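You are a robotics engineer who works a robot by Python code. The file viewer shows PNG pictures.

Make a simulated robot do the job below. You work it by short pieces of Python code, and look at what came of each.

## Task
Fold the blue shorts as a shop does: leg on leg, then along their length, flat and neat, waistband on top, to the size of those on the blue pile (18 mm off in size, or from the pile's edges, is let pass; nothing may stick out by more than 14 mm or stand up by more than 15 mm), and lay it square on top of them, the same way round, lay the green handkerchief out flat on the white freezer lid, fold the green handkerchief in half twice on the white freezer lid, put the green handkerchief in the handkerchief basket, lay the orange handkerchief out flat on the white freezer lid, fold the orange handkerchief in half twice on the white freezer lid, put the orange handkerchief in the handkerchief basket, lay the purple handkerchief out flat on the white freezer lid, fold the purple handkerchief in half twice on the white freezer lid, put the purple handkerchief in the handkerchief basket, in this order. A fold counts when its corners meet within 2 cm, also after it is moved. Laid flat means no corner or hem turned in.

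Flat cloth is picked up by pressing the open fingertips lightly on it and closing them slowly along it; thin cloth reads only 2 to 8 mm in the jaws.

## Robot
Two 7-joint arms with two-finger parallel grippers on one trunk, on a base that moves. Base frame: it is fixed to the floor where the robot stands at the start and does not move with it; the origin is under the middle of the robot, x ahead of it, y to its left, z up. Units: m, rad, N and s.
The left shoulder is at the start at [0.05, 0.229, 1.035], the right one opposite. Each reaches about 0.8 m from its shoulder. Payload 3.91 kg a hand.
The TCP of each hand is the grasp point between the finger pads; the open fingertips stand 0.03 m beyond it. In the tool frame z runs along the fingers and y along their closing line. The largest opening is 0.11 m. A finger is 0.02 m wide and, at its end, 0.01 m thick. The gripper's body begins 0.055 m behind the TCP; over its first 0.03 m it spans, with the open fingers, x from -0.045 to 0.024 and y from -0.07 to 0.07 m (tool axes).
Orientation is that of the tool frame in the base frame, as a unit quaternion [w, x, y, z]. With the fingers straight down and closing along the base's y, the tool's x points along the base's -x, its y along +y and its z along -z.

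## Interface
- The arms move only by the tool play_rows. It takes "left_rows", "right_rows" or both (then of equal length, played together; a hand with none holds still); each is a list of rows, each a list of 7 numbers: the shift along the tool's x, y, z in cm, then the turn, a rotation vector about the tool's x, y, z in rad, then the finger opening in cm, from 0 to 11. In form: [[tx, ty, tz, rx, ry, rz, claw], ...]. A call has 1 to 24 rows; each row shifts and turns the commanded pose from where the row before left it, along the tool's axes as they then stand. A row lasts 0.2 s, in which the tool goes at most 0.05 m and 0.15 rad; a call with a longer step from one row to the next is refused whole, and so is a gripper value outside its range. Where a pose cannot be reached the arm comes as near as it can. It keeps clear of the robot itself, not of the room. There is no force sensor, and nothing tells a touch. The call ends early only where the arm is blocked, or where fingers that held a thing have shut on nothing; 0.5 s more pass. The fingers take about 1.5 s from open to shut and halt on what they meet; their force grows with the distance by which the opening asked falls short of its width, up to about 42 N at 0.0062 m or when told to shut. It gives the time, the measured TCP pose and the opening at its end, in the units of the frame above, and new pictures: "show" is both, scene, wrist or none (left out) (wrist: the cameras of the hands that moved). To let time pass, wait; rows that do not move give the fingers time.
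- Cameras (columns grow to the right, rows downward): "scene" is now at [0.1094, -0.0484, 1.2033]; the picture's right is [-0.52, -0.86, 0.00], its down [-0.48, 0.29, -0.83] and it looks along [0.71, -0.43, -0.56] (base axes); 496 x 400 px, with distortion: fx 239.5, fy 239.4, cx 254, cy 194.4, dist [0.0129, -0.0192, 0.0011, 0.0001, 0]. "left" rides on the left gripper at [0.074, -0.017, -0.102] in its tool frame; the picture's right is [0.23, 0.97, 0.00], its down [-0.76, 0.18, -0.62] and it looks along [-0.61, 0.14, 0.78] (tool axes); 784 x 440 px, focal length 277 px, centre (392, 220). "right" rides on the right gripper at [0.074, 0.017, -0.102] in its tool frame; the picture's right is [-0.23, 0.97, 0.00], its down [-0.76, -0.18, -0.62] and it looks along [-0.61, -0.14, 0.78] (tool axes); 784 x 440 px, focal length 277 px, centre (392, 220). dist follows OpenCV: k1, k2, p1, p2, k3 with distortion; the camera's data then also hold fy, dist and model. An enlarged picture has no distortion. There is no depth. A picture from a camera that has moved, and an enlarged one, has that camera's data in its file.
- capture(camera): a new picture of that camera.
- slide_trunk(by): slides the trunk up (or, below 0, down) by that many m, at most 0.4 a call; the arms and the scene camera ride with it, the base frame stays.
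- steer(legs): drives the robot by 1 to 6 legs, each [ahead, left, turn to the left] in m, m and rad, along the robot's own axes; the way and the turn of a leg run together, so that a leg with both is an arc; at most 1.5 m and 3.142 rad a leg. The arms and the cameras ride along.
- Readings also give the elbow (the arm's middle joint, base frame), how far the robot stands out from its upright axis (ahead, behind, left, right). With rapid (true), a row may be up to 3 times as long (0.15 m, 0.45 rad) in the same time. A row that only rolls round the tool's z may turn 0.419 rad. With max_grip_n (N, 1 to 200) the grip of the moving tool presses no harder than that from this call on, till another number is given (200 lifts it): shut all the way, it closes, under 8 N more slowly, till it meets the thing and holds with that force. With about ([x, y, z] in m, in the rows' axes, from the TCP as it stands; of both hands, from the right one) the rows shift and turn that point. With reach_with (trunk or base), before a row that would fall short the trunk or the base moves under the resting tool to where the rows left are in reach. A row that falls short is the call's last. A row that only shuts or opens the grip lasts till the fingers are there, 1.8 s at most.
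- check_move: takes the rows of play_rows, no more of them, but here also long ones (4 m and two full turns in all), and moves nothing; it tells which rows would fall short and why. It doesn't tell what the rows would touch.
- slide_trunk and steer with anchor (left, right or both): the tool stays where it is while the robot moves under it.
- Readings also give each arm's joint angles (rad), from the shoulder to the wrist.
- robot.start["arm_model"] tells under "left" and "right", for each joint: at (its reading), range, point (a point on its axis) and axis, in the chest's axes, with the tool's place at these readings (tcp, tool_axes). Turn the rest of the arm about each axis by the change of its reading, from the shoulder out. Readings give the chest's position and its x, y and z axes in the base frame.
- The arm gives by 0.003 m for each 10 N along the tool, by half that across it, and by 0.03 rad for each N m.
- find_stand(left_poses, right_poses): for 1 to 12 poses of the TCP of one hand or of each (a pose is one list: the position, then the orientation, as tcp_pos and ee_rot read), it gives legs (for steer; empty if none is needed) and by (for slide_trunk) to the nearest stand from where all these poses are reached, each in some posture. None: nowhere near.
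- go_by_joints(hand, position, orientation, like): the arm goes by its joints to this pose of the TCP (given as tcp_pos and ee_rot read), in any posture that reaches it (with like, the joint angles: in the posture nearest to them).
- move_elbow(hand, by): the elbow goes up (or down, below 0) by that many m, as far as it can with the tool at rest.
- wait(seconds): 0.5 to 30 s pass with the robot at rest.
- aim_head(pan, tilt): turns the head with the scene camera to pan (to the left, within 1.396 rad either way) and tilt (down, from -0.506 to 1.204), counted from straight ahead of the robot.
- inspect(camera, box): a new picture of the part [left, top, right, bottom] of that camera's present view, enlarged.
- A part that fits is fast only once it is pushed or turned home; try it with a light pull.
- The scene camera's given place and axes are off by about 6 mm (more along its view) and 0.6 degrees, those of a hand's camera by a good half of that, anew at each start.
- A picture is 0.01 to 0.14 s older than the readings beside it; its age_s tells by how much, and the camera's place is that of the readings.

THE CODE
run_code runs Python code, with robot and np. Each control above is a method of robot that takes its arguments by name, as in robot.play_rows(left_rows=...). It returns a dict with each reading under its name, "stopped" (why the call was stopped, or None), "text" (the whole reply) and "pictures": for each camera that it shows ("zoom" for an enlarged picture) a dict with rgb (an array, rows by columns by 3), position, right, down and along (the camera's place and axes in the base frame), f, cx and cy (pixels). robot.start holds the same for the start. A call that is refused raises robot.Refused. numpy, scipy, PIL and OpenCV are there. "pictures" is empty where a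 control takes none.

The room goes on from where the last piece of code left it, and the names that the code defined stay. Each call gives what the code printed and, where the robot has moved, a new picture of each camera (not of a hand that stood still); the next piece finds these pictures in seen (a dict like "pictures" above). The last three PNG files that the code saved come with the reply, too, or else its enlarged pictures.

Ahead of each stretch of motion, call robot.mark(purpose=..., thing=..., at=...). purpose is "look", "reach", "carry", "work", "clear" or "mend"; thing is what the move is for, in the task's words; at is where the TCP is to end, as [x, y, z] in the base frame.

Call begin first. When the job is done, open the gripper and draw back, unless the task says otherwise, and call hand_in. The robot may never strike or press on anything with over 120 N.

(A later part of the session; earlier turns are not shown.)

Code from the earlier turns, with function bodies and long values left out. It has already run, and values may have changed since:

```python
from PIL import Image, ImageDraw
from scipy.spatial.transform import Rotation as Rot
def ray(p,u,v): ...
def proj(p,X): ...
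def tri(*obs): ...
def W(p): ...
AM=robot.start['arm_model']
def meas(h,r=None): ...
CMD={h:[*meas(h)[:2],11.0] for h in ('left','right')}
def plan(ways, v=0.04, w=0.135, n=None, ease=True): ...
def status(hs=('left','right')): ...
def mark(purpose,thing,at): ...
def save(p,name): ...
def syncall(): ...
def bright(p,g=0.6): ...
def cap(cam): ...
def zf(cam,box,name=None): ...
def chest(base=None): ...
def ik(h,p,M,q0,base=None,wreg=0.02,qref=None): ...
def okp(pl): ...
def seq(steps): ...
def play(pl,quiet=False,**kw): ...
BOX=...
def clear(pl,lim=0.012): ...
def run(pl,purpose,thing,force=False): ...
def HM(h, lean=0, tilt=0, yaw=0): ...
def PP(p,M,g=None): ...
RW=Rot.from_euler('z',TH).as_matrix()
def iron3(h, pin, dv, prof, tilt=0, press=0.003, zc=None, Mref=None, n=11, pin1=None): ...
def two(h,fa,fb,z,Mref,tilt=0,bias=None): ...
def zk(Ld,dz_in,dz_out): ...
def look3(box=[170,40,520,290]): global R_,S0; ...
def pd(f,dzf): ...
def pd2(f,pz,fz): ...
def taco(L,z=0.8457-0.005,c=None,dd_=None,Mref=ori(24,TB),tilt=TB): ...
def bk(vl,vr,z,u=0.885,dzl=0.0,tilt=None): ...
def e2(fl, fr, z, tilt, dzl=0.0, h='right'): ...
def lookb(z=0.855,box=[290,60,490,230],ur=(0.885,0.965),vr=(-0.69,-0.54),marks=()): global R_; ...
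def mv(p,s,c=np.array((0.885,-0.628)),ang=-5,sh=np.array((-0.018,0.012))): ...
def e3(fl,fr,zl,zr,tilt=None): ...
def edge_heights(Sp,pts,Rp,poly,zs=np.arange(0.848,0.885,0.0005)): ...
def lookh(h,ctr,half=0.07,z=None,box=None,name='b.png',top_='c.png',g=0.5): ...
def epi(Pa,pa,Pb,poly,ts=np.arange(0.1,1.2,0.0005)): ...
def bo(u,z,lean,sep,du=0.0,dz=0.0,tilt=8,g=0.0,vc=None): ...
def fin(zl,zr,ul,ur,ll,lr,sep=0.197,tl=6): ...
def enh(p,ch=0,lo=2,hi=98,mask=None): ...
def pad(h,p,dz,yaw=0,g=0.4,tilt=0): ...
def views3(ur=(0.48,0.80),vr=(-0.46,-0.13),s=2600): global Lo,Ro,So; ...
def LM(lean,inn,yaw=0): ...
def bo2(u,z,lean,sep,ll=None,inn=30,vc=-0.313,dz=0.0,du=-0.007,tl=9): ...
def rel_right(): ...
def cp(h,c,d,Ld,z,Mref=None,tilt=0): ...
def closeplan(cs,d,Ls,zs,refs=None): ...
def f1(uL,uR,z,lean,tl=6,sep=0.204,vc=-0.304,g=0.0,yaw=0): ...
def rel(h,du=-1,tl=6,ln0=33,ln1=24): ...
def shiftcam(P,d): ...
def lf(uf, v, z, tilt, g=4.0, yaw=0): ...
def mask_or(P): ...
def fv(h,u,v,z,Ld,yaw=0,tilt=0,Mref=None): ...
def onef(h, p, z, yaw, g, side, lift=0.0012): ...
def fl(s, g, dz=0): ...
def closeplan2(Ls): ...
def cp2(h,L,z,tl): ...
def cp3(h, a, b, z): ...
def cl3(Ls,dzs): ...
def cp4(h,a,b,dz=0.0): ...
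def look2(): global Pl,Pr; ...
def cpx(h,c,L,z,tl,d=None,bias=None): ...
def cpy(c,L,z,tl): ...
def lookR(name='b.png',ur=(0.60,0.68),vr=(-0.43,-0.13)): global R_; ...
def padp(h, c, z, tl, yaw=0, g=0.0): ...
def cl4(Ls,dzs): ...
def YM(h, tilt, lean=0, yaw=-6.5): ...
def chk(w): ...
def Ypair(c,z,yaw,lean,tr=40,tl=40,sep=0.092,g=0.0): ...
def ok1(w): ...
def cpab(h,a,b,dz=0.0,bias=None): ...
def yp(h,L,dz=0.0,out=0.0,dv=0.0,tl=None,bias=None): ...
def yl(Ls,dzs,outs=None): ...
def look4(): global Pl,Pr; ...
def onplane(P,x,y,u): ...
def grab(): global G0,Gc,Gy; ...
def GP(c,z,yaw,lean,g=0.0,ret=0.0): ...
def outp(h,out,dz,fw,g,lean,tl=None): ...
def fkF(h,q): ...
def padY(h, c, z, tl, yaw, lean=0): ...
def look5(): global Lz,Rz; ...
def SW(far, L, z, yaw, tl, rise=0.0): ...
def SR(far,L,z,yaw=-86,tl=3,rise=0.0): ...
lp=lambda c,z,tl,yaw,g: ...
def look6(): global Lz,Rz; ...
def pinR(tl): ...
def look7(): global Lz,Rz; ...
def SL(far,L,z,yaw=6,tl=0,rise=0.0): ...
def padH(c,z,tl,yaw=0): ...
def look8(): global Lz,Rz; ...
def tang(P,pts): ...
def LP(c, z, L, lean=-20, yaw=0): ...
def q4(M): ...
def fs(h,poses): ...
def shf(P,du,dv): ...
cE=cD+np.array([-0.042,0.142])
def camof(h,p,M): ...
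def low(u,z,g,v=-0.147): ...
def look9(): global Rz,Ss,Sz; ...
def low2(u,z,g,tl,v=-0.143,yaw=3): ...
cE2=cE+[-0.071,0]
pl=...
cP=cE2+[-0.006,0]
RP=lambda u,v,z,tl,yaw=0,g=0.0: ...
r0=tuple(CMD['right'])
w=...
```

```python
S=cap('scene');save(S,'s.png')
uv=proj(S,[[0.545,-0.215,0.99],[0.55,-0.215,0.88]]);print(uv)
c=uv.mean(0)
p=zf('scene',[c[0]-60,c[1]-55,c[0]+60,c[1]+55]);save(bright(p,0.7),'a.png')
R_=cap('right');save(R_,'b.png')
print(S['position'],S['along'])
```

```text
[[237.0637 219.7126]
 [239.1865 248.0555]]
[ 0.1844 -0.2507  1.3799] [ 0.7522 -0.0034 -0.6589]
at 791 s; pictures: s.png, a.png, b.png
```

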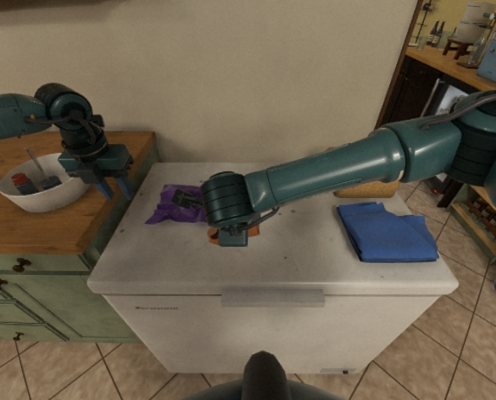

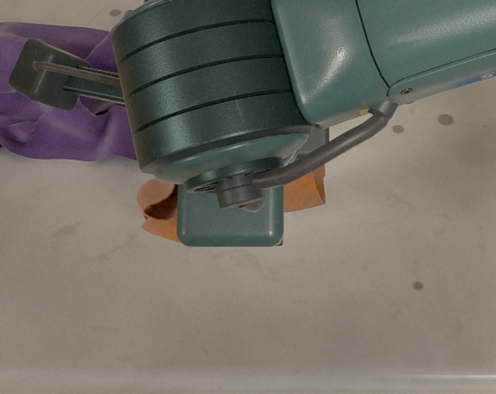

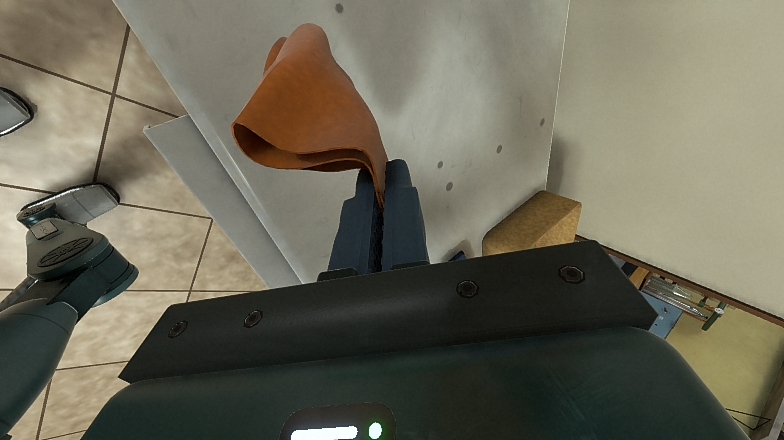

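```python
mark('carry','orange handkerchief',(0.638,-0.215,1.015))
r=robot.steer(legs=[[0.11,0,0]]);print(r['stopped']);syncall();status()
pl=plan({'right':[RP(0.73,-0.42,1.01,14)]},v=0.035)
print(okp(pl),clear(pl))
```

```text
None
left pos [0.5945 0.0503 1.0511] err mm [0. 0. 0.] rot err 0.0 gap 0.0345 q [1.885, 0.906, -1.967, 1.587, -1.464, 1.309, 0.651] elb [0.3161 0.2109 1.279 ]
right pos [ 0.5276 -0.2147  1.0149] err mm [0. 0. 0.] rot err 0.0 gap 0.0032 q [1.686, 0.138, -1.854, 1.831, -2.161, 1.393, 0.246] elb [ 0.424  -0.5044  1.2529]
base [ 0.0646 -0.2497] -0.002 chest z 1.2228 out [0.61, 0.3, 0.53, 0.31] t 791.0
ok {'hands': 0.117}
at 793 s; pictures: scene, right, left
```

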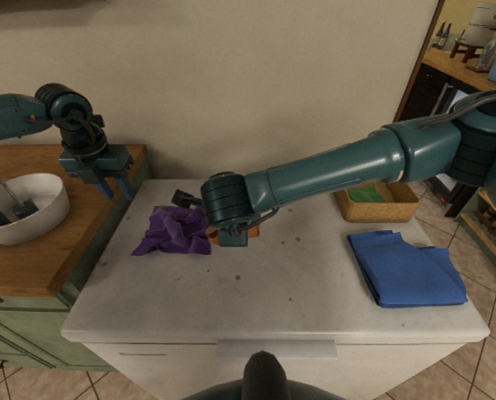

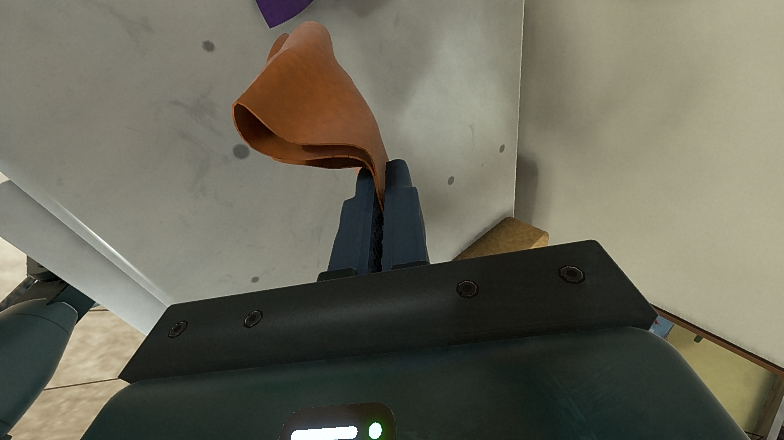

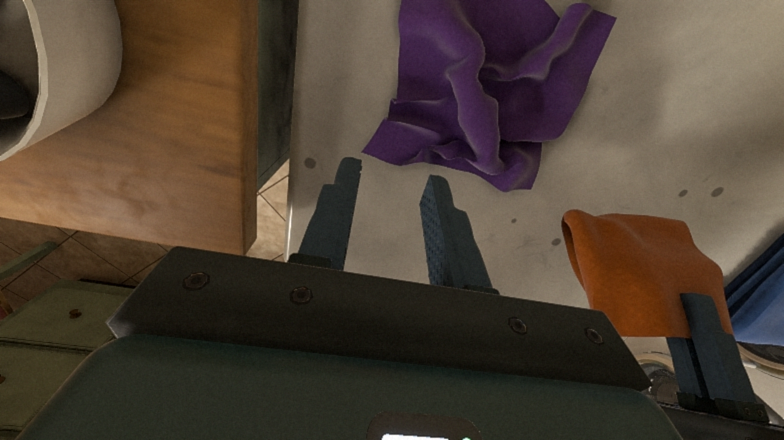

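```python
last=r;syncall();status()
pl=plan({'right':[RP(0.73,-0.42,1.01,14)]},v=0.035)
run(pl,'carry','orange handkerchief')
S=cap('scene')
uv=proj(S,[[0.73,-0.42,1.03],[0.73,-0.42,0.90]]);print(uv)
c=uv.mean(0)
p=zf('scene',[c[0]-42,c[1]-35,c[0]+42,c[1]+35]);save(bright(p,0.7),'a.png')
```

```text
left pos [0.7044 0.0498 1.0504] err mm [0. 0. 0.] rot err 0.0 gap 0.0345 q [1.885, 0.904, -1.967, 1.587, -1.464, 1.309, 0.651] elb [0.4255 0.2099 1.279 ]
right pos [ 0.6371 -0.2149  1.0143] err mm [0. 0. 0.] rot err 0.0 gap 0.0032 q [1.684, 0.136, -1.855, 1.829, -2.162, 1.393, 0.248] elb [ 0.5327 -0.5036  1.252 ]
base [ 0.1727 -0.2512] -0.001 chest z 1.2227 out [0.61, 0.3, 0.53, 0.31] t 792.8
ok 7 {'hands': 0.123}
right pos [ 0.7229 -0.4205  1.0397] err mm [ 0.1 -0.5  0.6] rot err 0.004 gap 0.0032 q [1.73, 0.632, -1.792, 1.593, -1.649, 1.302, -0.599] elb [ 0.4836 -0.6478  1.26  ]
base [ 0.1731 -0.2513] 0.001 chest z 1.2228 out [0.61, 0.3, 0.53, 0.46] t 796.4
[[325.6198 183.8752]
 [316.1194 221.6236]]
at 797 s; pictures: scene, right, a.png
```

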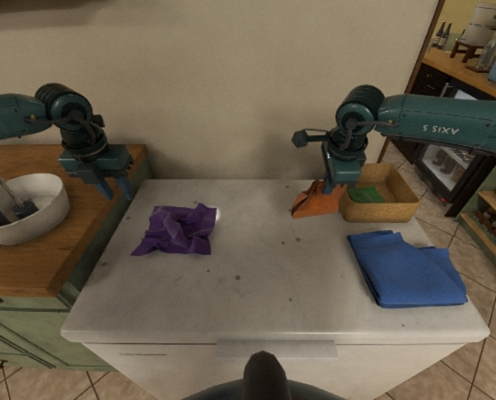

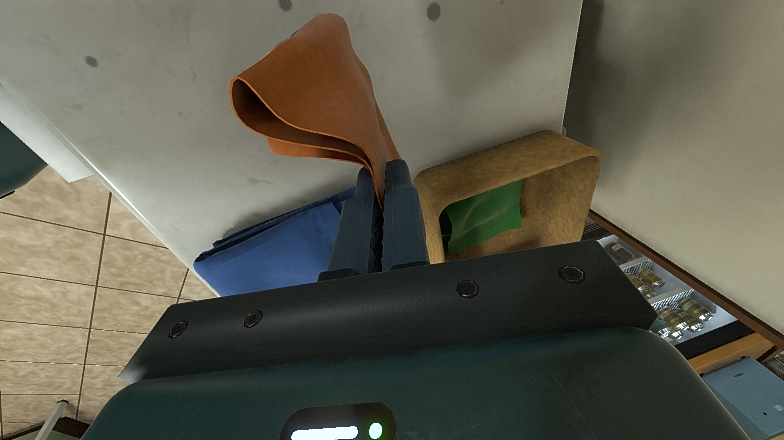

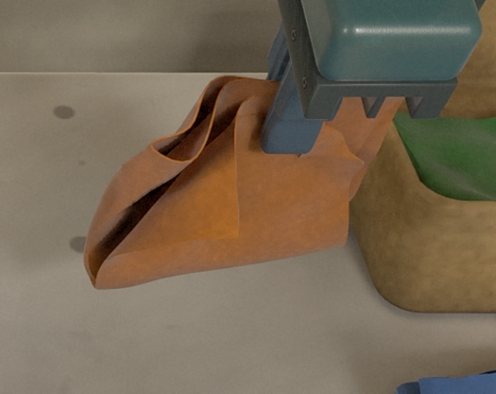

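```python
p=zf('scene',[288,172,352,224]);im=Image.fromarray(bright(p,0.7)['rgb']).resize((992,806),Image.LANCZOS);im.save('a.png')
q=zf('right',[215,0,430,215]);save(bright(q,0.7),'b.png')
L_=cap('left');print(proj(L_,[[0.73,-0.42,1.03],[0.73,-0.42,0.90]]))
```

```text
[[1035.2424  289.0337]
 [ 800.5192  204.9858]]
at 797 s; pictures: a.png, b.png
```

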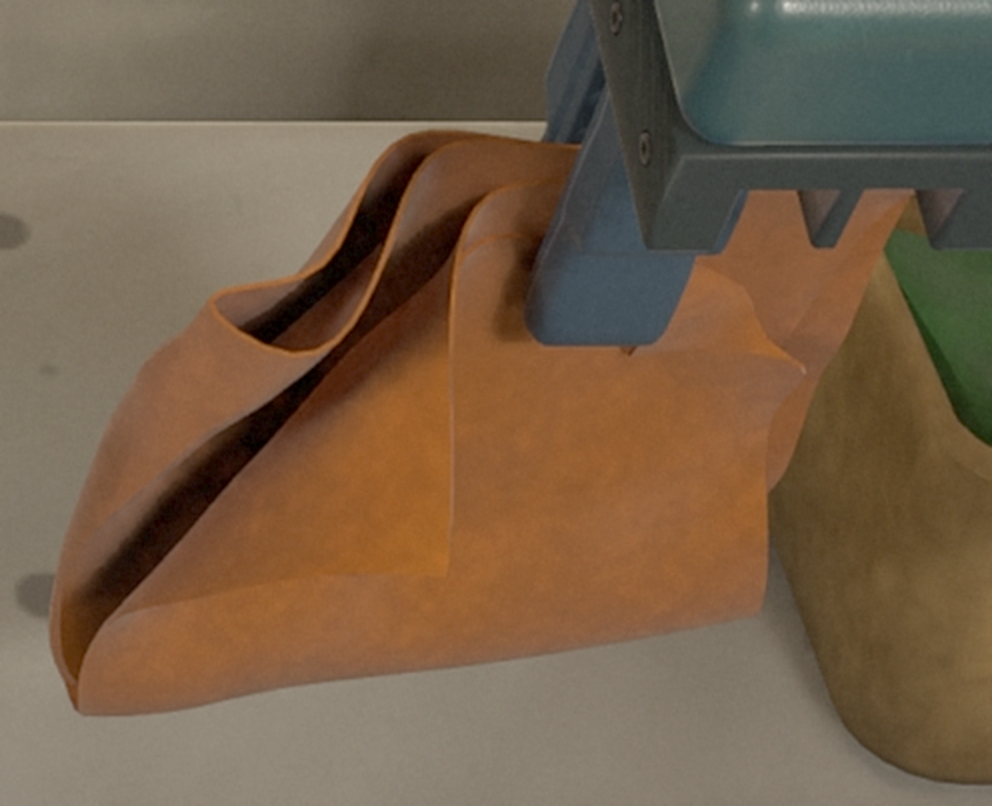

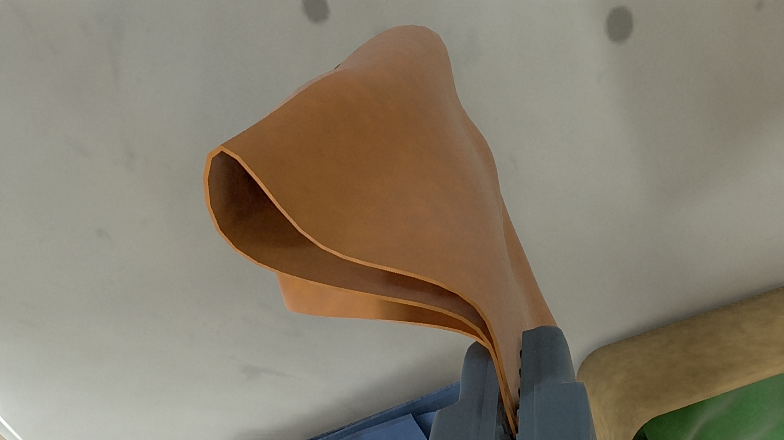

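```python
print(p['rgb'].shape,q['rgb'].shape)
for j in robot.start['arm_model']['right']['joints'] if 'joints' in robot.start['arm_model']['right'] else []: print(j['range'])
for w in [RP(0.72,-0.47,1.05,-5),RP(0.72,-0.47,1.07,-3),RP(0.74,-0.47,1.07,0),RP(0.70,-0.45,1.05,-8)]:
    pl=plan({'right':[w]});print(okp(pl))
print(BOX)
```

```text
(394, 496, 3) (440, 784, 3)
ok
ok
ok
ok
{'pile': ((0.512, -0.73, 0.8), (0.72, -0.498, 0.903)), 'counter': ((0.535, 0.175, 0.8), (1.1, 0.9, 0.915)), 'lid': ((0.474, -0.735, 0.7), (0.99, 0.15, 0.848)), 'bk_near': ((0.765, -0.72, 0.8), (0.787, -0.512, 0.928)), 'bk_far': ((0.965, -0.72, 0.8), (0.99, -0.512, 0.928)), 'bk_left': ((0.765, -0.531, 0.8), (0.99, -0.512, 0.927)), 'bk_right': ((0.765, -0.722, 0.8), (0.99, -0.709, 0.927)), 'wall': ((1.05, -1.0, 0.8), (1.2, 0.9, 2)), 'bowl': ((0.66, 0.26, 0.8), (0.9, 0.5, 1.02)), 'purple': ((0.668, -0.135, 0.8), (0.85, 0.07, 0.88)), 'handle': ((0.441, -0.435, 0.8), (0.476, -0.174, 0.827))}
at 797 s; pictures: scene
```

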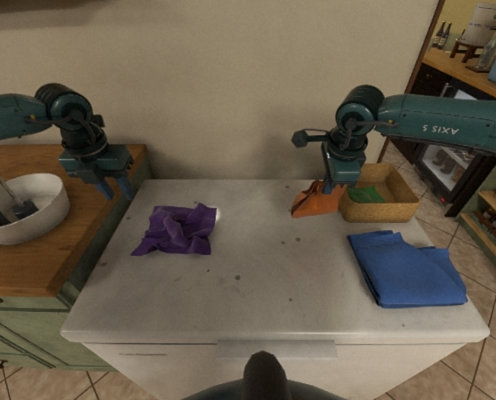

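```python
k=496/992;k2=394/806
for nm,a,b in [('lowflap',(448,575),(290,308)),('upflap',(215,303),(215,150)),('upflap2',(295,352),(240,255)),('bulbL',(78,712),(400,30))]:
    print(nm,tri((p,a[0]*k,a[1]*k2),(q,*b)))
pS0=p;qR0=q
pp,M,g=meas('right');print(pp+0.03*M[:,2])
def onplane(pc,x,y,P0,n):
    o,d=ray(pc,x,y);return o+d*((P0-o)@n)/(d@n)
for nm,a in [('FL',(805,370)),('hemR',(700,255)),('hemL4',(540,235)),('hemL3',(560,180)),('hemL2',(575,148)),('edge',(910,220)),('edge2',(775,490)),('bulbR',(765,610)),('ftipL',(535,340)),('ftipR',(668,340))]:
    X=onplane(p,a[0]*k,a[1]*k2,pp,M[:,1]);print(nm,X,np.round(M.T@(X-pp)*100,1))
```

```text
lowflap (array([ 0.68  , -0.3935,  0.9966]), [0.0017, 0.0017])
upflap (array([ 0.6922, -0.3547,  1.0391]), [0.0019, 0.0019])
upflap2 (array([ 0.6869, -0.3683,  1.0345]), [0.0003, 0.0003])
bulbL (array([ 0.73  , -0.3497,  0.9162]), [0.005, 0.005])
[ 0.7301 -0.4205  1.0106]
FL [ 0.7362 -0.4665  0.9869] [-4.6 -0.   5.5]
hemR [ 0.7286 -0.4408  1.0172] [-2.  -0.   2.3]
hemL4 [ 0.7272 -0.4145  1.0224] [0.6 0.  1.8]
hemL3 [ 0.7238 -0.4143  1.0357] [0.6 0.  0.4]
hemL2 [ 0.722  -0.4147  1.0432] [ 0.6 -0.  -0.4]
edge [ 0.7266 -0.4708  1.0256] [-5.   0.   1.5]
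edge2 [ 0.7449 -0.4719  0.9524] [-5.1  0.   9. ]
bulbR [ 0.7544 -0.4816  0.9143] [-6.1 -0.  12.9]
ftipL [ 0.7339 -0.4203  0.9954] [0.  0.  4.6]
ftipR [ 0.7341 -0.4418  0.9952] [-2.1  0.   4.6]
at 797 s; pictures: none, as the robot has not moved
```

```python
pl=plan({'right':[RP(0.745,-0.47,1.07,0)]},v=0.03,w=0.08)
run(pl,'look','orange handkerchief')
S=cap('scene')
uv=proj(S,[[0.745,-0.47,1.11],[0.745,-0.47,0.96]]);print(uv)
c=uv.mean(0)
p=zf('scene',[c[0]-40,c[1]-32,c[0]+40,c[1]+32]);Image.fromarray(bright(p,0.7)['rgb']).resize((p['rgb'].shape[1]*2,p['rgb'].shape[0]*2),Image.LANCZOS).save('a.png')
q=zf('right',[215,0,430,215]);save(bright(q,0.7),'b.png')
```

```text
ok 4 {'hands': 0.306}
right pos [ 0.745  -0.4698  1.101 ] err mm [-0.   0.2  1. ] rot err 0.005 gap 0.0032 q [1.787, 0.567, -1.724, 1.21, -1.384, 1.6, -0.946] elb [ 0.4913 -0.6304  1.2782]
base [ 0.1731 -0.2513] 0.001 chest z 1.2227 out [0.62, 0.3, 0.53, 0.45] t 798.8
[[354.4819 150.5583]
 [338.3786 201.4388]]
at 799 s; pictures: scene, right, a.png, b.png
```

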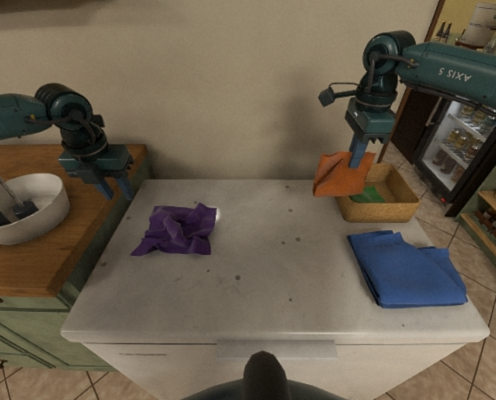

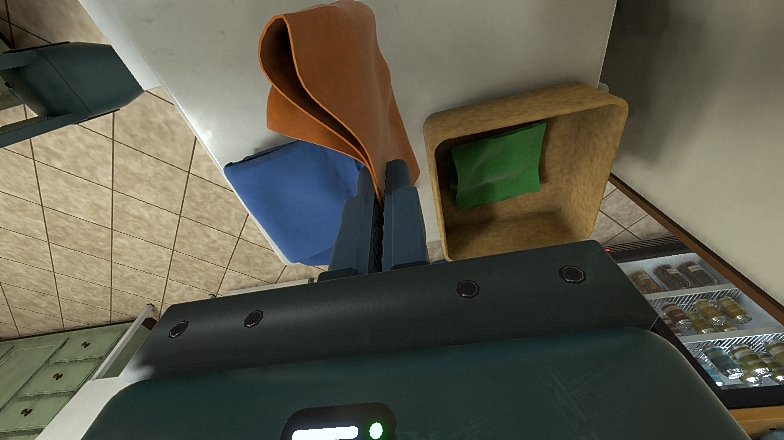

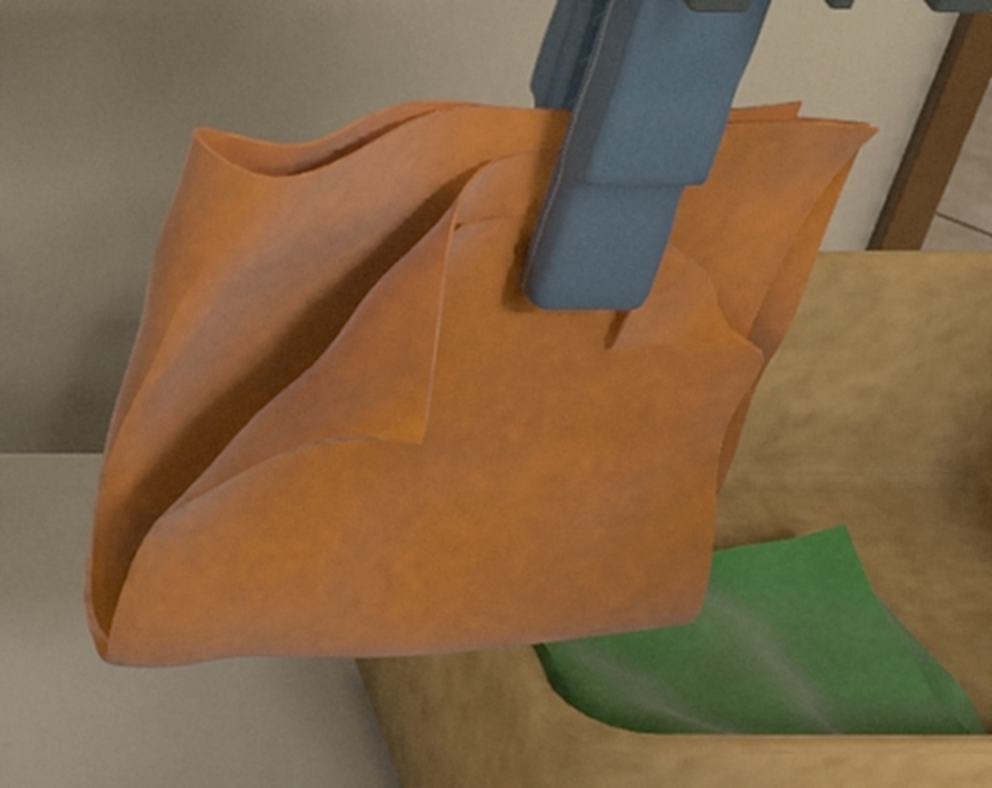

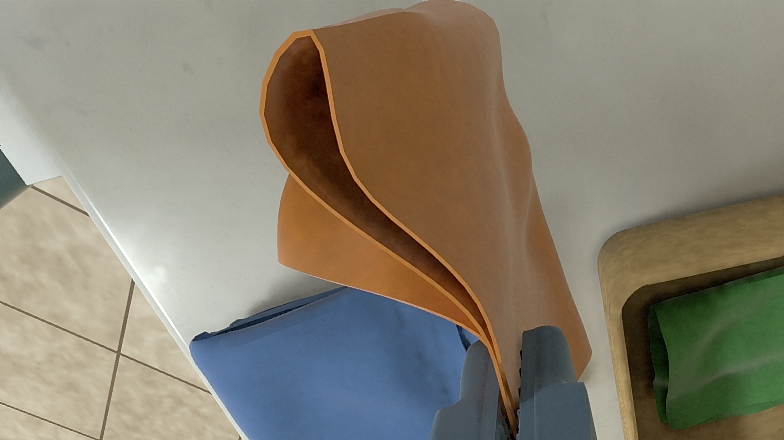

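```python
pS1=p
pp,M,g=meas('right')
for nm,a in [('c1',(800,103)),('c2',(877,128)),('tip?',(610,348)),('k1',(675,245)),('k2',(715,290)),('k3',(722,320)),('k4',(762,355)),('hem4',(535,215)),('hem3',(555,150)),('hem2',(565,112)),('bulbR',(700,620)),('bulbL',(105,660)),('ftl',(530,305)),('ftr',(645,305))]:
    X=onplane(p,a[0]/2,a[1]/2,pp,M[:,1]);print(nm,X,np.round(M.T@(X-pp)*100,1))
uv=proj(S,[pp+M@np.array([-0.028,0,0.025])])[0];print(uv)
ims=[]
for i in range(6):
    z=zf('scene',[uv[0]-40,uv[1]-32,uv[0]+40,uv[1]+32]);ims.append(z['rgb'].astype(float))
A=np.mean(ims,0);h,w=A.shape[:2];A=A[h//2-95:h//2+95,w//2-110:w//2+110]
G=A.mean(2);lo,hi=np.percentile(G,[3,99])
Image.fromarray(np.clip((A-lo*0.8)/(hi*1.35-lo*0.8)*255,0,255).astype(np.uint8)).resize((1100,950),Image.LANCZOS).save('a.png')
import cv2
Rr=A[...,0];hp=Rr-cv2.GaussianBlur(Rr,(0,0),6)
Image.fromarray(np.clip(128+hp*12,0,255).astype(np.uint8)).resize((1100,950),Image.LANCZOS).save('b.png')
```

```text
c1 [ 0.7451 -0.5059  1.1078] [-3.6  0.  -0.7]
c2 [ 0.7451 -0.5212  1.1027] [-5.1  0.  -0.2]
tip? [ 0.7449 -0.487   1.0551] [-1.7 -0.   4.6]
k1 [ 0.745  -0.4925  1.0781] [-2.3 -0.   2.3]
k2 [ 0.745  -0.5028  1.0682] [-3.3  0.   3.3]
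k3 [ 0.745  -0.5062  1.0614] [-3.6 -0.   3.9]
k4 [ 0.745  -0.5162  1.0534] [-4.7 -0.   4.7]
hem4 [ 0.7449 -0.4652  1.0847] [0.5 0.  1.6]
hem3 [ 0.745  -0.4652  1.0984] [ 0.5 -0.   0.3]
hem2 [ 0.745  -0.4648  1.1062] [ 0.5  0.  -0.5]
bulbR [ 0.7449 -0.5242  0.9874] [-5.5 -0.  11.3]
bulbL [ 0.7446 -0.4049  0.9773] [ 6.4  0.  12.4]
ftl [ 0.7449 -0.4694  1.065 ] [0.  0.  3.6]
ftr [ 0.7449 -0.4908  1.0649] [-2.1 -0.   3.6]
[362.6255 163.7393]
at 799 s; pictures: a.png, b.png
```

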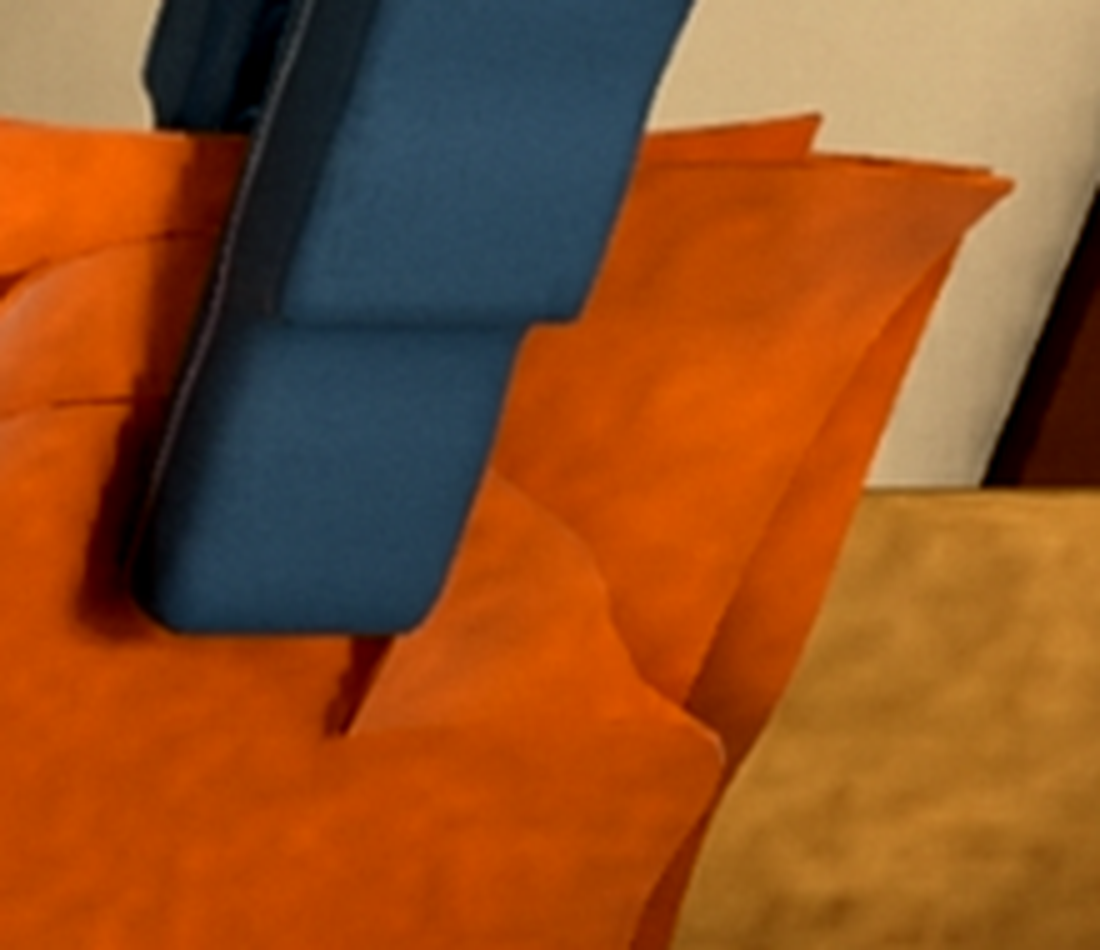

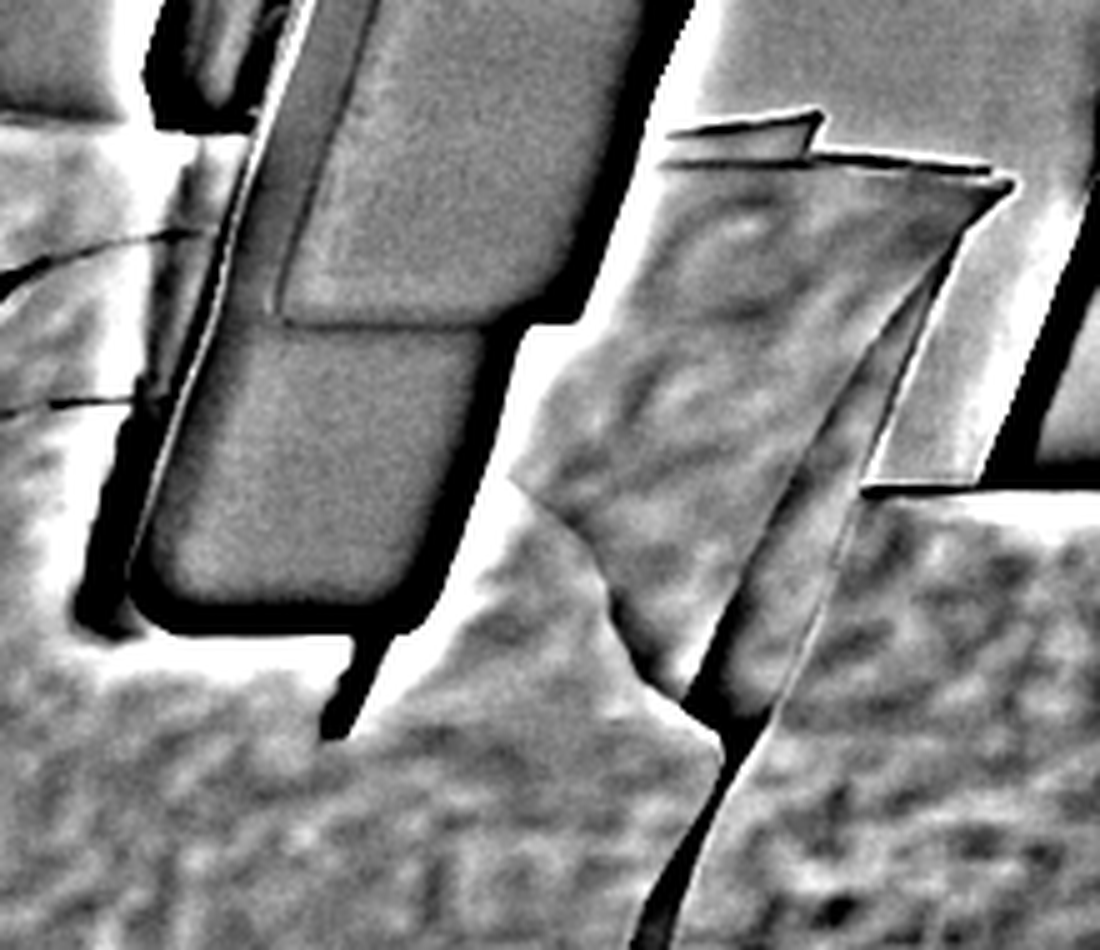

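```python
pp,M,g=meas('right')
for nm,a,b in [('lowflap',(422,440),(280,263)),('upflap',(197,130),(310,32)),('upflap2',(275,175),(268,135))]:
    X,e=tri((pS1,a[0]/2,a[1]/2),(q,*b));print(nm,X,e,np.round(M.T@(X-pp)*100,1))
print(M)
print(AM['right'] if 'right' in AM else AM)
```

```text
lowflap [ 0.6963 -0.4325  1.0705] [0.0021, 0.0021] [ 3.7 -4.9  3.1]
upflap [ 0.7358 -0.3952  1.1086] [0.0022, 0.0022] [ 7.5 -0.9 -0.7]
upflap2 [ 0.7233 -0.4056  1.1071] [0.0027, 0.0027] [ 6.4 -2.2 -0.6]
[[-0.0022  1.     -0.0021]
 [ 1.      0.0022  0.0039]
 [ 0.0039 -0.0021 -1.    ]]
{'at': [0.08011, 2.41362, 0.35797, 1.59209, -0.66532, 1.87221, -2.85082], 'range': [[-1.15192, 2.96706], [-0.40143, 2.56563], [-2.56563, 2.56563], [0.03491, 2.51327], [-2.86234, 2.86234], [-2.00713, 2.00713], [-3.00197, 3.00197]], 'point': [[0.05, -0.1646, 0.0], [0.05, -0.229, 0.0], [0.0444, -0.2909, 0.0692], [0.0498, -0.43, 0.2368], [0.1369, -0.4168, 0.2798], [0.3238, -0.3605, 0.3392], [0.3234, -0.3604, 0.2842]], 'axis': [[0.0, -1.0, 0.0], [-0.9968, 0.0, -0.08], [-0.0597, -0.6654, 0.7441], [-0.3991, 0.6992, 0.5932], [0.916, 0.2757, 0.2913], [-0.2892, 0.9573, 0.0034], [-0.0065, 0.0016, -1.0]], 'slides': [False, False, False, False, False, False, False], 'tcp': [0.3226, -0.3602, 0.1492], 'tool_axes': [[-1.0, -0.0026, 0.0065], [-0.0026, 1.0, 0.0016], [-0.0065, 0.0016, -1.0]]}
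at 799 s; pictures: none, as the robot has not moved
```

```python
def FP(u,v,z,lam,phi,eff=90,g=0.0): return PP((u,v,z),HM('right',lam,-phi,eff-phi),g)
pathF=[FP(0.535,-0.215,0.99,-18,35),FP(0.535,-0.215,0.96,-20,35),FP(0.558,-0.18,0.92,-23,35),FP(0.574,-0.152,0.888,-26,30),FP(0.582,-0.13,0.86,-30,15),FP(0.585,-0.09,0.87,-30,10),FP(0.585,-0.08,0.93,-20,10)]
```

```text
at 799 s; pictures: none, as the robot has not moved
```

```python
c0,_=chest();print(c0)
q0=np.array(last['right_joint angles'])
for bv in (-0.25,-0.17,-0.11,-0.05):
    b=(0.068,bv,0,1.2227);qq=q0.copy();out=[]
    for w in pathF:
        qq,e1,e2_,el=ik('right',w[0],w[1],qq,base=b);out.append((round(e1*1000,1),round(e2_,3),round(qq[3],2),round(qq[5],2),round(qq[6],2)))
    print(bv,out)
    qq=q0.copy();w=low2(0.47,0.82,4,70);qq,e1,e2_,el=ik('right',w[0],w[1],qq,base=b);print('   low',round(e1*1000,1),round(e2_,3),np.round(qq,2),el)
```

```text
[ 0.1762 -0.2505  1.2227]
-0.25 [(np.float64(0.0), np.float64(0.0), np.float64(1.25), np.float64(1.75), np.float64(-1.15)), (np.float64(0.0), np.float64(0.0), np.float64(1.18), np.float64(1.73), np.float64(-1.17)), (np.float64(10.1), np.float64(0.045), np.float64(0.87), np.float64(1.93), np.float64(-1.47)), (np.float64(29.5), np.float64(0.138), np.float64(0.82), np.float64(1.8), np.float64(-1.57)), (np.float64(43.9), np.float64(0.208), np.float64(0.74), np.float64(1.67), np.float64(-1.83)), (np.float64(62.0), np.float64(0.295), np.float64(0.78), np.float64(1.61), np.float64(-1.87)), (np.float64(44.3), np.float64(0.21), np.float64(0.8), np.float64(1.59), np.float64(-1.83))]
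   low 3.7 0.03 [ 1.26 -0.38 -2.42  1.52 -2.84  1.7   0.85] [ 0.3824 -0.3513  1.1214]
-0.17 [(np.float64(0.0), np.float64(0.0), np.float64(1.55), np.float64(1.73), np.float64(-1.09)), (np.float64(0.0), np.float64(0.0), np.float64(1.5), np.float64(1.71), np.float64(-1.1)), (np.float64(0.0), np.float64(0.0), np.float64(1.16), np.float64(1.69), np.float64(-1.24)), (np.float64(0.0), np.float64(0.0), np.float64(0.84), np.float64(1.64), np.float64(-1.47)), (np.float64(8.5), np.float64(0.04), np.float64(0.61), np.float64(1.74), np.float64(-1.92)), (np.float64(25.9), np.float64(0.122), np.float64(0.66), np.float64(1.71), np.float64(-1.96)), (np.float64(7.6), np.float64(0.036), np.float64(0.68), np.float64(1.71), np.float64(-1.94))]
   low 2.4 0.023 [ 1.35 -0.29 -2.55  1.75 -2.84  1.76  1.03] [ 0.4015 -0.3003  1.143 ]
-0.11 [(np.float64(0.0), np.float64(0.0), np.float64(1.73), np.float64(1.71), np.float64(-1.08)), (np.float64(0.0), np.float64(0.0), np.float64(1.68), np.float64(1.69), np.float64(-1.08)), (np.float64(0.0), np.float64(0.0), np.float64(1.39), np.float64(1.67), np.float64(-1.19)), (np.float64(0.0), np.float64(0.0), np.float64(1.13), np.float64(1.63), np.float64(-1.39)), (np.float64(0.0), np.float64(0.0), np.float64(0.84), np.float64(1.59), np.float64(-1.79)), (np.float64(0.8), np.float64(0.004), np.float64(0.55), np.float64(1.72), np.float64(-2.03)), (np.float64(0.0), np.float64(0.0), np.float64(0.92), np.float64(1.77), np.float64(-1.9))]
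   low 11.0 0.107 [ 1.39 -0.16 -2.55  1.88 -2.84  1.79  1.05] [ 0.4143 -0.2786  1.1519]
-0.05 [(np.float64(0.0), np.float64(0.0), np.float64(1.87), np.float64(1.68), np.float64(-1.12)), (np.float64(0.0), np.float64(0.0), np.float64(1.82), np.float64(1.67), np.float64(-1.11)), (np.float64(0.0), np.float64(0.0), np.float64(1.56), np.float64(1.65), np.float64(-1.18)), (np.float64(0.0), np.float64(0.0), np.float64(1.34), np.float64(1.6), np.float64(-1.35)), (np.float64(0.0), np.float64(0.0), np.float64(1.1), np.float64(1.56), np.float64(-1.73)), (np.float64(0.0), np.float64(0.0), np.float64(0.91), np.float64(1.6), np.float64(-1.88)), (np.float64(0.0), np.float64(0.0), np.float64(1.17), np.float64(1.57), np.float64(-1.8))]
   low 20.9 0.202 [ 1.42 -0.03 -2.55  1.99 -2.84  1.81  1.04] [ 0.4214 -0.2599  1.1588]
at 799 s; pictures: none, as the robot has not moved
```

```python
for bv in (-0.25,-0.2,-0.17,-0.14):
    b=(0.176,bv,0,1.2227);qq=q0.copy();out=[]
    for w in pathF:
        qq,e1,e2_,el=ik('right',w[0],w[1],qq,base=b);out.append([round(float(x),2) for x in (e1*1000,qq[1],qq[3],qq[5],qq[6])])
    print(bv,out)
print(robot.find_stand(right_poses=[[*map(float,W(w[0])),*map(float,np.roll(Rot.from_matrix(RW@w[1]).as_quat(),1))] for w in pathF])['text'])
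```

```text
-0.25 [[0.01, -0.29, 1.6, 1.82, -0.8], [0.0, -0.33, 1.54, 1.8, -0.81], [2.3, -0.38, 1.23, 1.99, -1.03], [13.87, -0.38, 1.1, 1.99, -1.28], [24.59, -0.38, 1.0, 1.9, -1.6], [43.67, -0.38, 1.01, 1.82, -1.64], [26.92, -0.38, 1.07, 1.77, -1.57]]
-0.2 [[0.01, -0.14, 1.79, 1.81, -0.75], [0.0, -0.18, 1.74, 1.79, -0.76], [0.01, -0.32, 1.44, 1.77, -0.91], [0.02, -0.38, 1.2, 1.77, -1.12], [0.14, -0.38, 0.96, 1.86, -1.55], [17.84, -0.38, 0.97, 1.91, -1.68], [0.67, -0.38, 1.04, 1.89, -1.6]]
-0.17 [[0.01, -0.05, 1.89, 1.81, -0.73], [0.0, -0.09, 1.84, 1.79, -0.74], [0.01, -0.23, 1.56, 1.76, -0.87], [0.01, -0.31, 1.34, 1.71, -1.07], [0.01, -0.34, 1.12, 1.66, -1.44], [2.15, -0.38, 0.93, 1.94, -1.7], [0.01, -0.28, 1.19, 1.99, -1.61]]
-0.14 [[0.01, 0.04, 1.99, 1.81, -0.73], [0.0, 0.0, 1.94, 1.79, -0.73], [0.01, -0.13, 1.67, 1.76, -0.85], [0.01, -0.21, 1.46, 1.71, -1.04], [0.01, -0.24, 1.26, 1.65, -1.4], [0.01, -0.35, 1.07, 1.68, -1.56], [0.01, -0.21, 1.33, 1.64, -1.46]]
legs: [[-0.075, 0.3, 0.0]]
by: 0.0
at 799 s; pictures: scene
```

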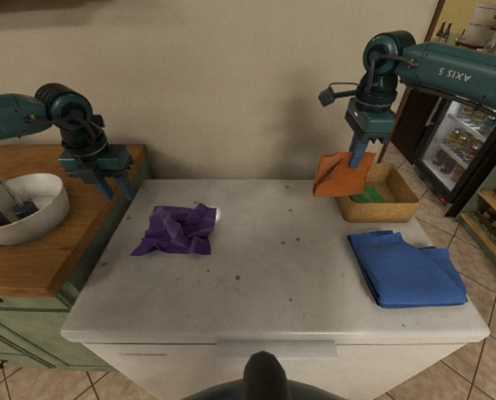

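```python
mark('mend','orange handkerchief',(0.70,-0.29,1.10))
last=robot.steer(legs=[[-0.043,0.18,0]]);print(last['stopped']);syncall();status()
pl=plan({'right':[FP(0.56,-0.225,1.02,-12,30,75),FP(0.535,-0.215,0.985,-18,35)]},v=0.035,w=0.12)
print(okp(pl),clear(pl),len(pl['right']))
pl2=seq([({'right':[FP(0.56,-0.225,1.02,-12,30,75),FP(0.535,-0.215,0.985,-18,35)]},dict(v=0.035,w=0.12)),({'right':pathF[1:]},dict(v=0.02))])
print(okp(pl2),clear(pl2))
```

```text
None
left pos [0.6614 0.2305 1.0512] err mm [0. 0. 0.] rot err 0.0 gap 0.0345 q [1.883, 0.904, -1.967, 1.587, -1.464, 1.309, 0.649] elb [0.3834 0.3913 1.2788]
right pos [ 0.7023 -0.2892  1.1008] err mm [0. 0. 0.] rot err 0.0 gap 0.0032 q [1.787, 0.567, -1.726, 1.211, -1.386, 1.599, -0.944] elb [ 0.4482 -0.4492  1.278 ]
base [ 0.1321 -0.069 ] -0.007 chest z 1.223 out [0.62, 0.3, 0.53, 0.45] t 801.4
ok {'hands': 0.238} 11
ok {'hands': 0.104}
at 802 s; pictures: scene, right, left
```

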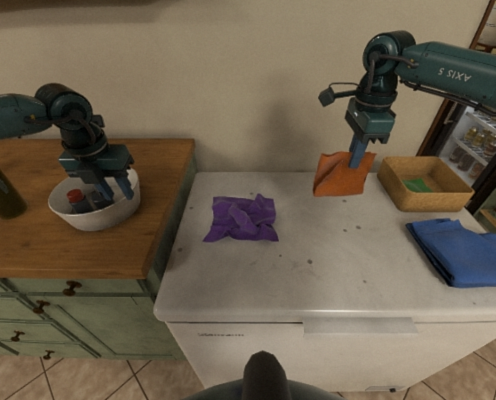

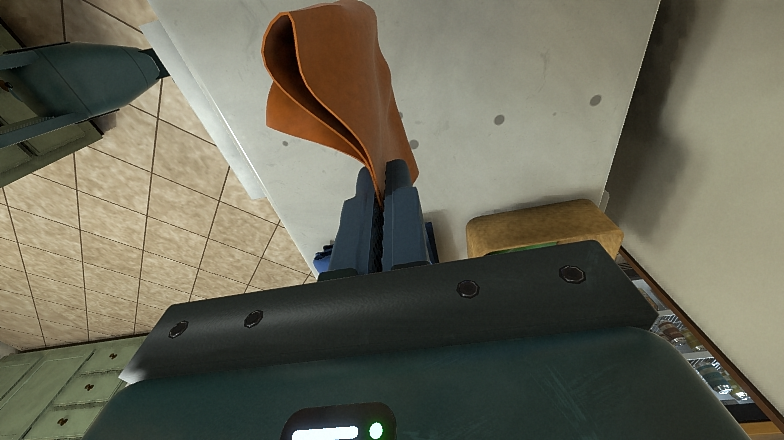

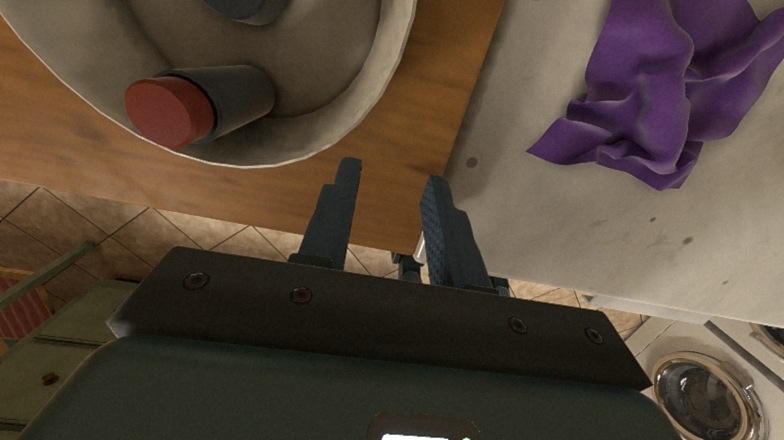

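```python
run(pl,'mend','orange handkerchief')
S=cap('scene')
uv=proj(S,[[0.535,-0.215,1.02],[0.535,-0.215,0.87]]);print(uv)
c=uv.mean(0)
p=zf('scene',[c[0]-55,c[1]-44,c[0]+55,c[1]+44]);Image.fromarray(bright(p,0.7)['rgb']).resize((p['rgb'].shape[1]*2,p['rgb'].shape[0]*2),Image.LANCZOS).save('a.png')
```

```text
ok 11 {'hands': 0.238}
right pos [ 0.5251 -0.1988  1.0083] err mm [-0.2  0.1 -0.1] rot err 0.004 gap 0.0032 q [1.798, 0.284, -2.021, 2.044, -1.803, 1.761, -0.892] elb [ 0.4794 -0.3687  1.283 ]
base [ 0.132  -0.0687] -0.005 chest z 1.2233 out [0.61, 0.3, 0.53, 0.36] t 804.4
[[330.5622 238.8091]
 [316.871  280.093 ]]
at 805 s; pictures: scene, right, a.png
```

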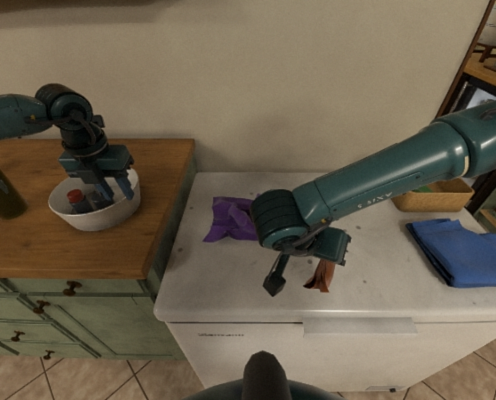

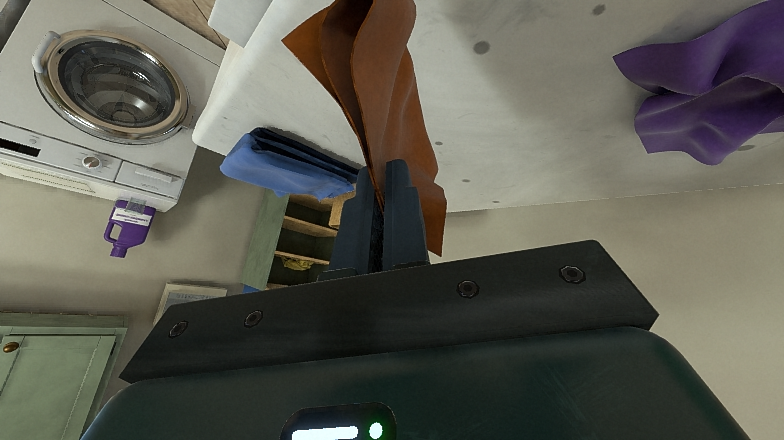

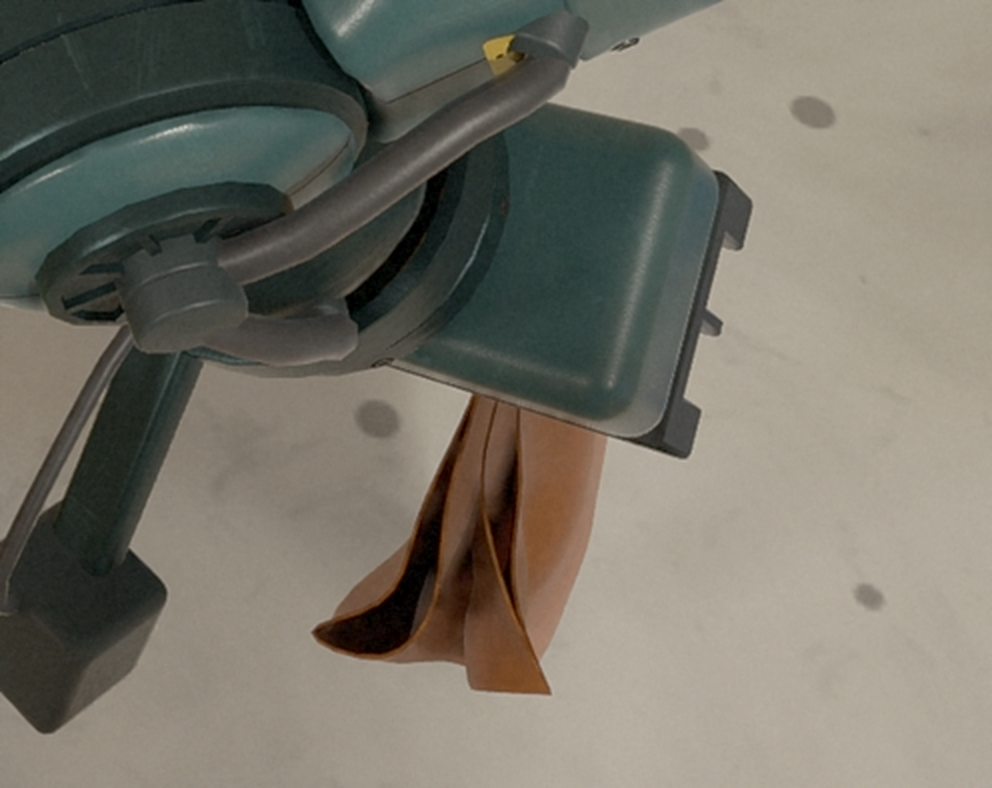

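```python
pS2=p
ims=[]
for i in range(5):
    z=zf('scene',[c[0]-40,c[1]-14,c[0]+40,c[1]+50]);ims.append(z['rgb'].astype(float))
z['rgb']=np.mean(ims,0).astype(np.uint8);zb=bright(z,0.6)['rgb']
Image.fromarray(zb[20:330,110:390]).resize((1120,1240),Image.LANCZOS).save('a.png')
q=zf('right',[260,0,460,150]);save(bright(q,0.6),'b.png')
```

```text
at 805 s; pictures: a.png, b.png
```

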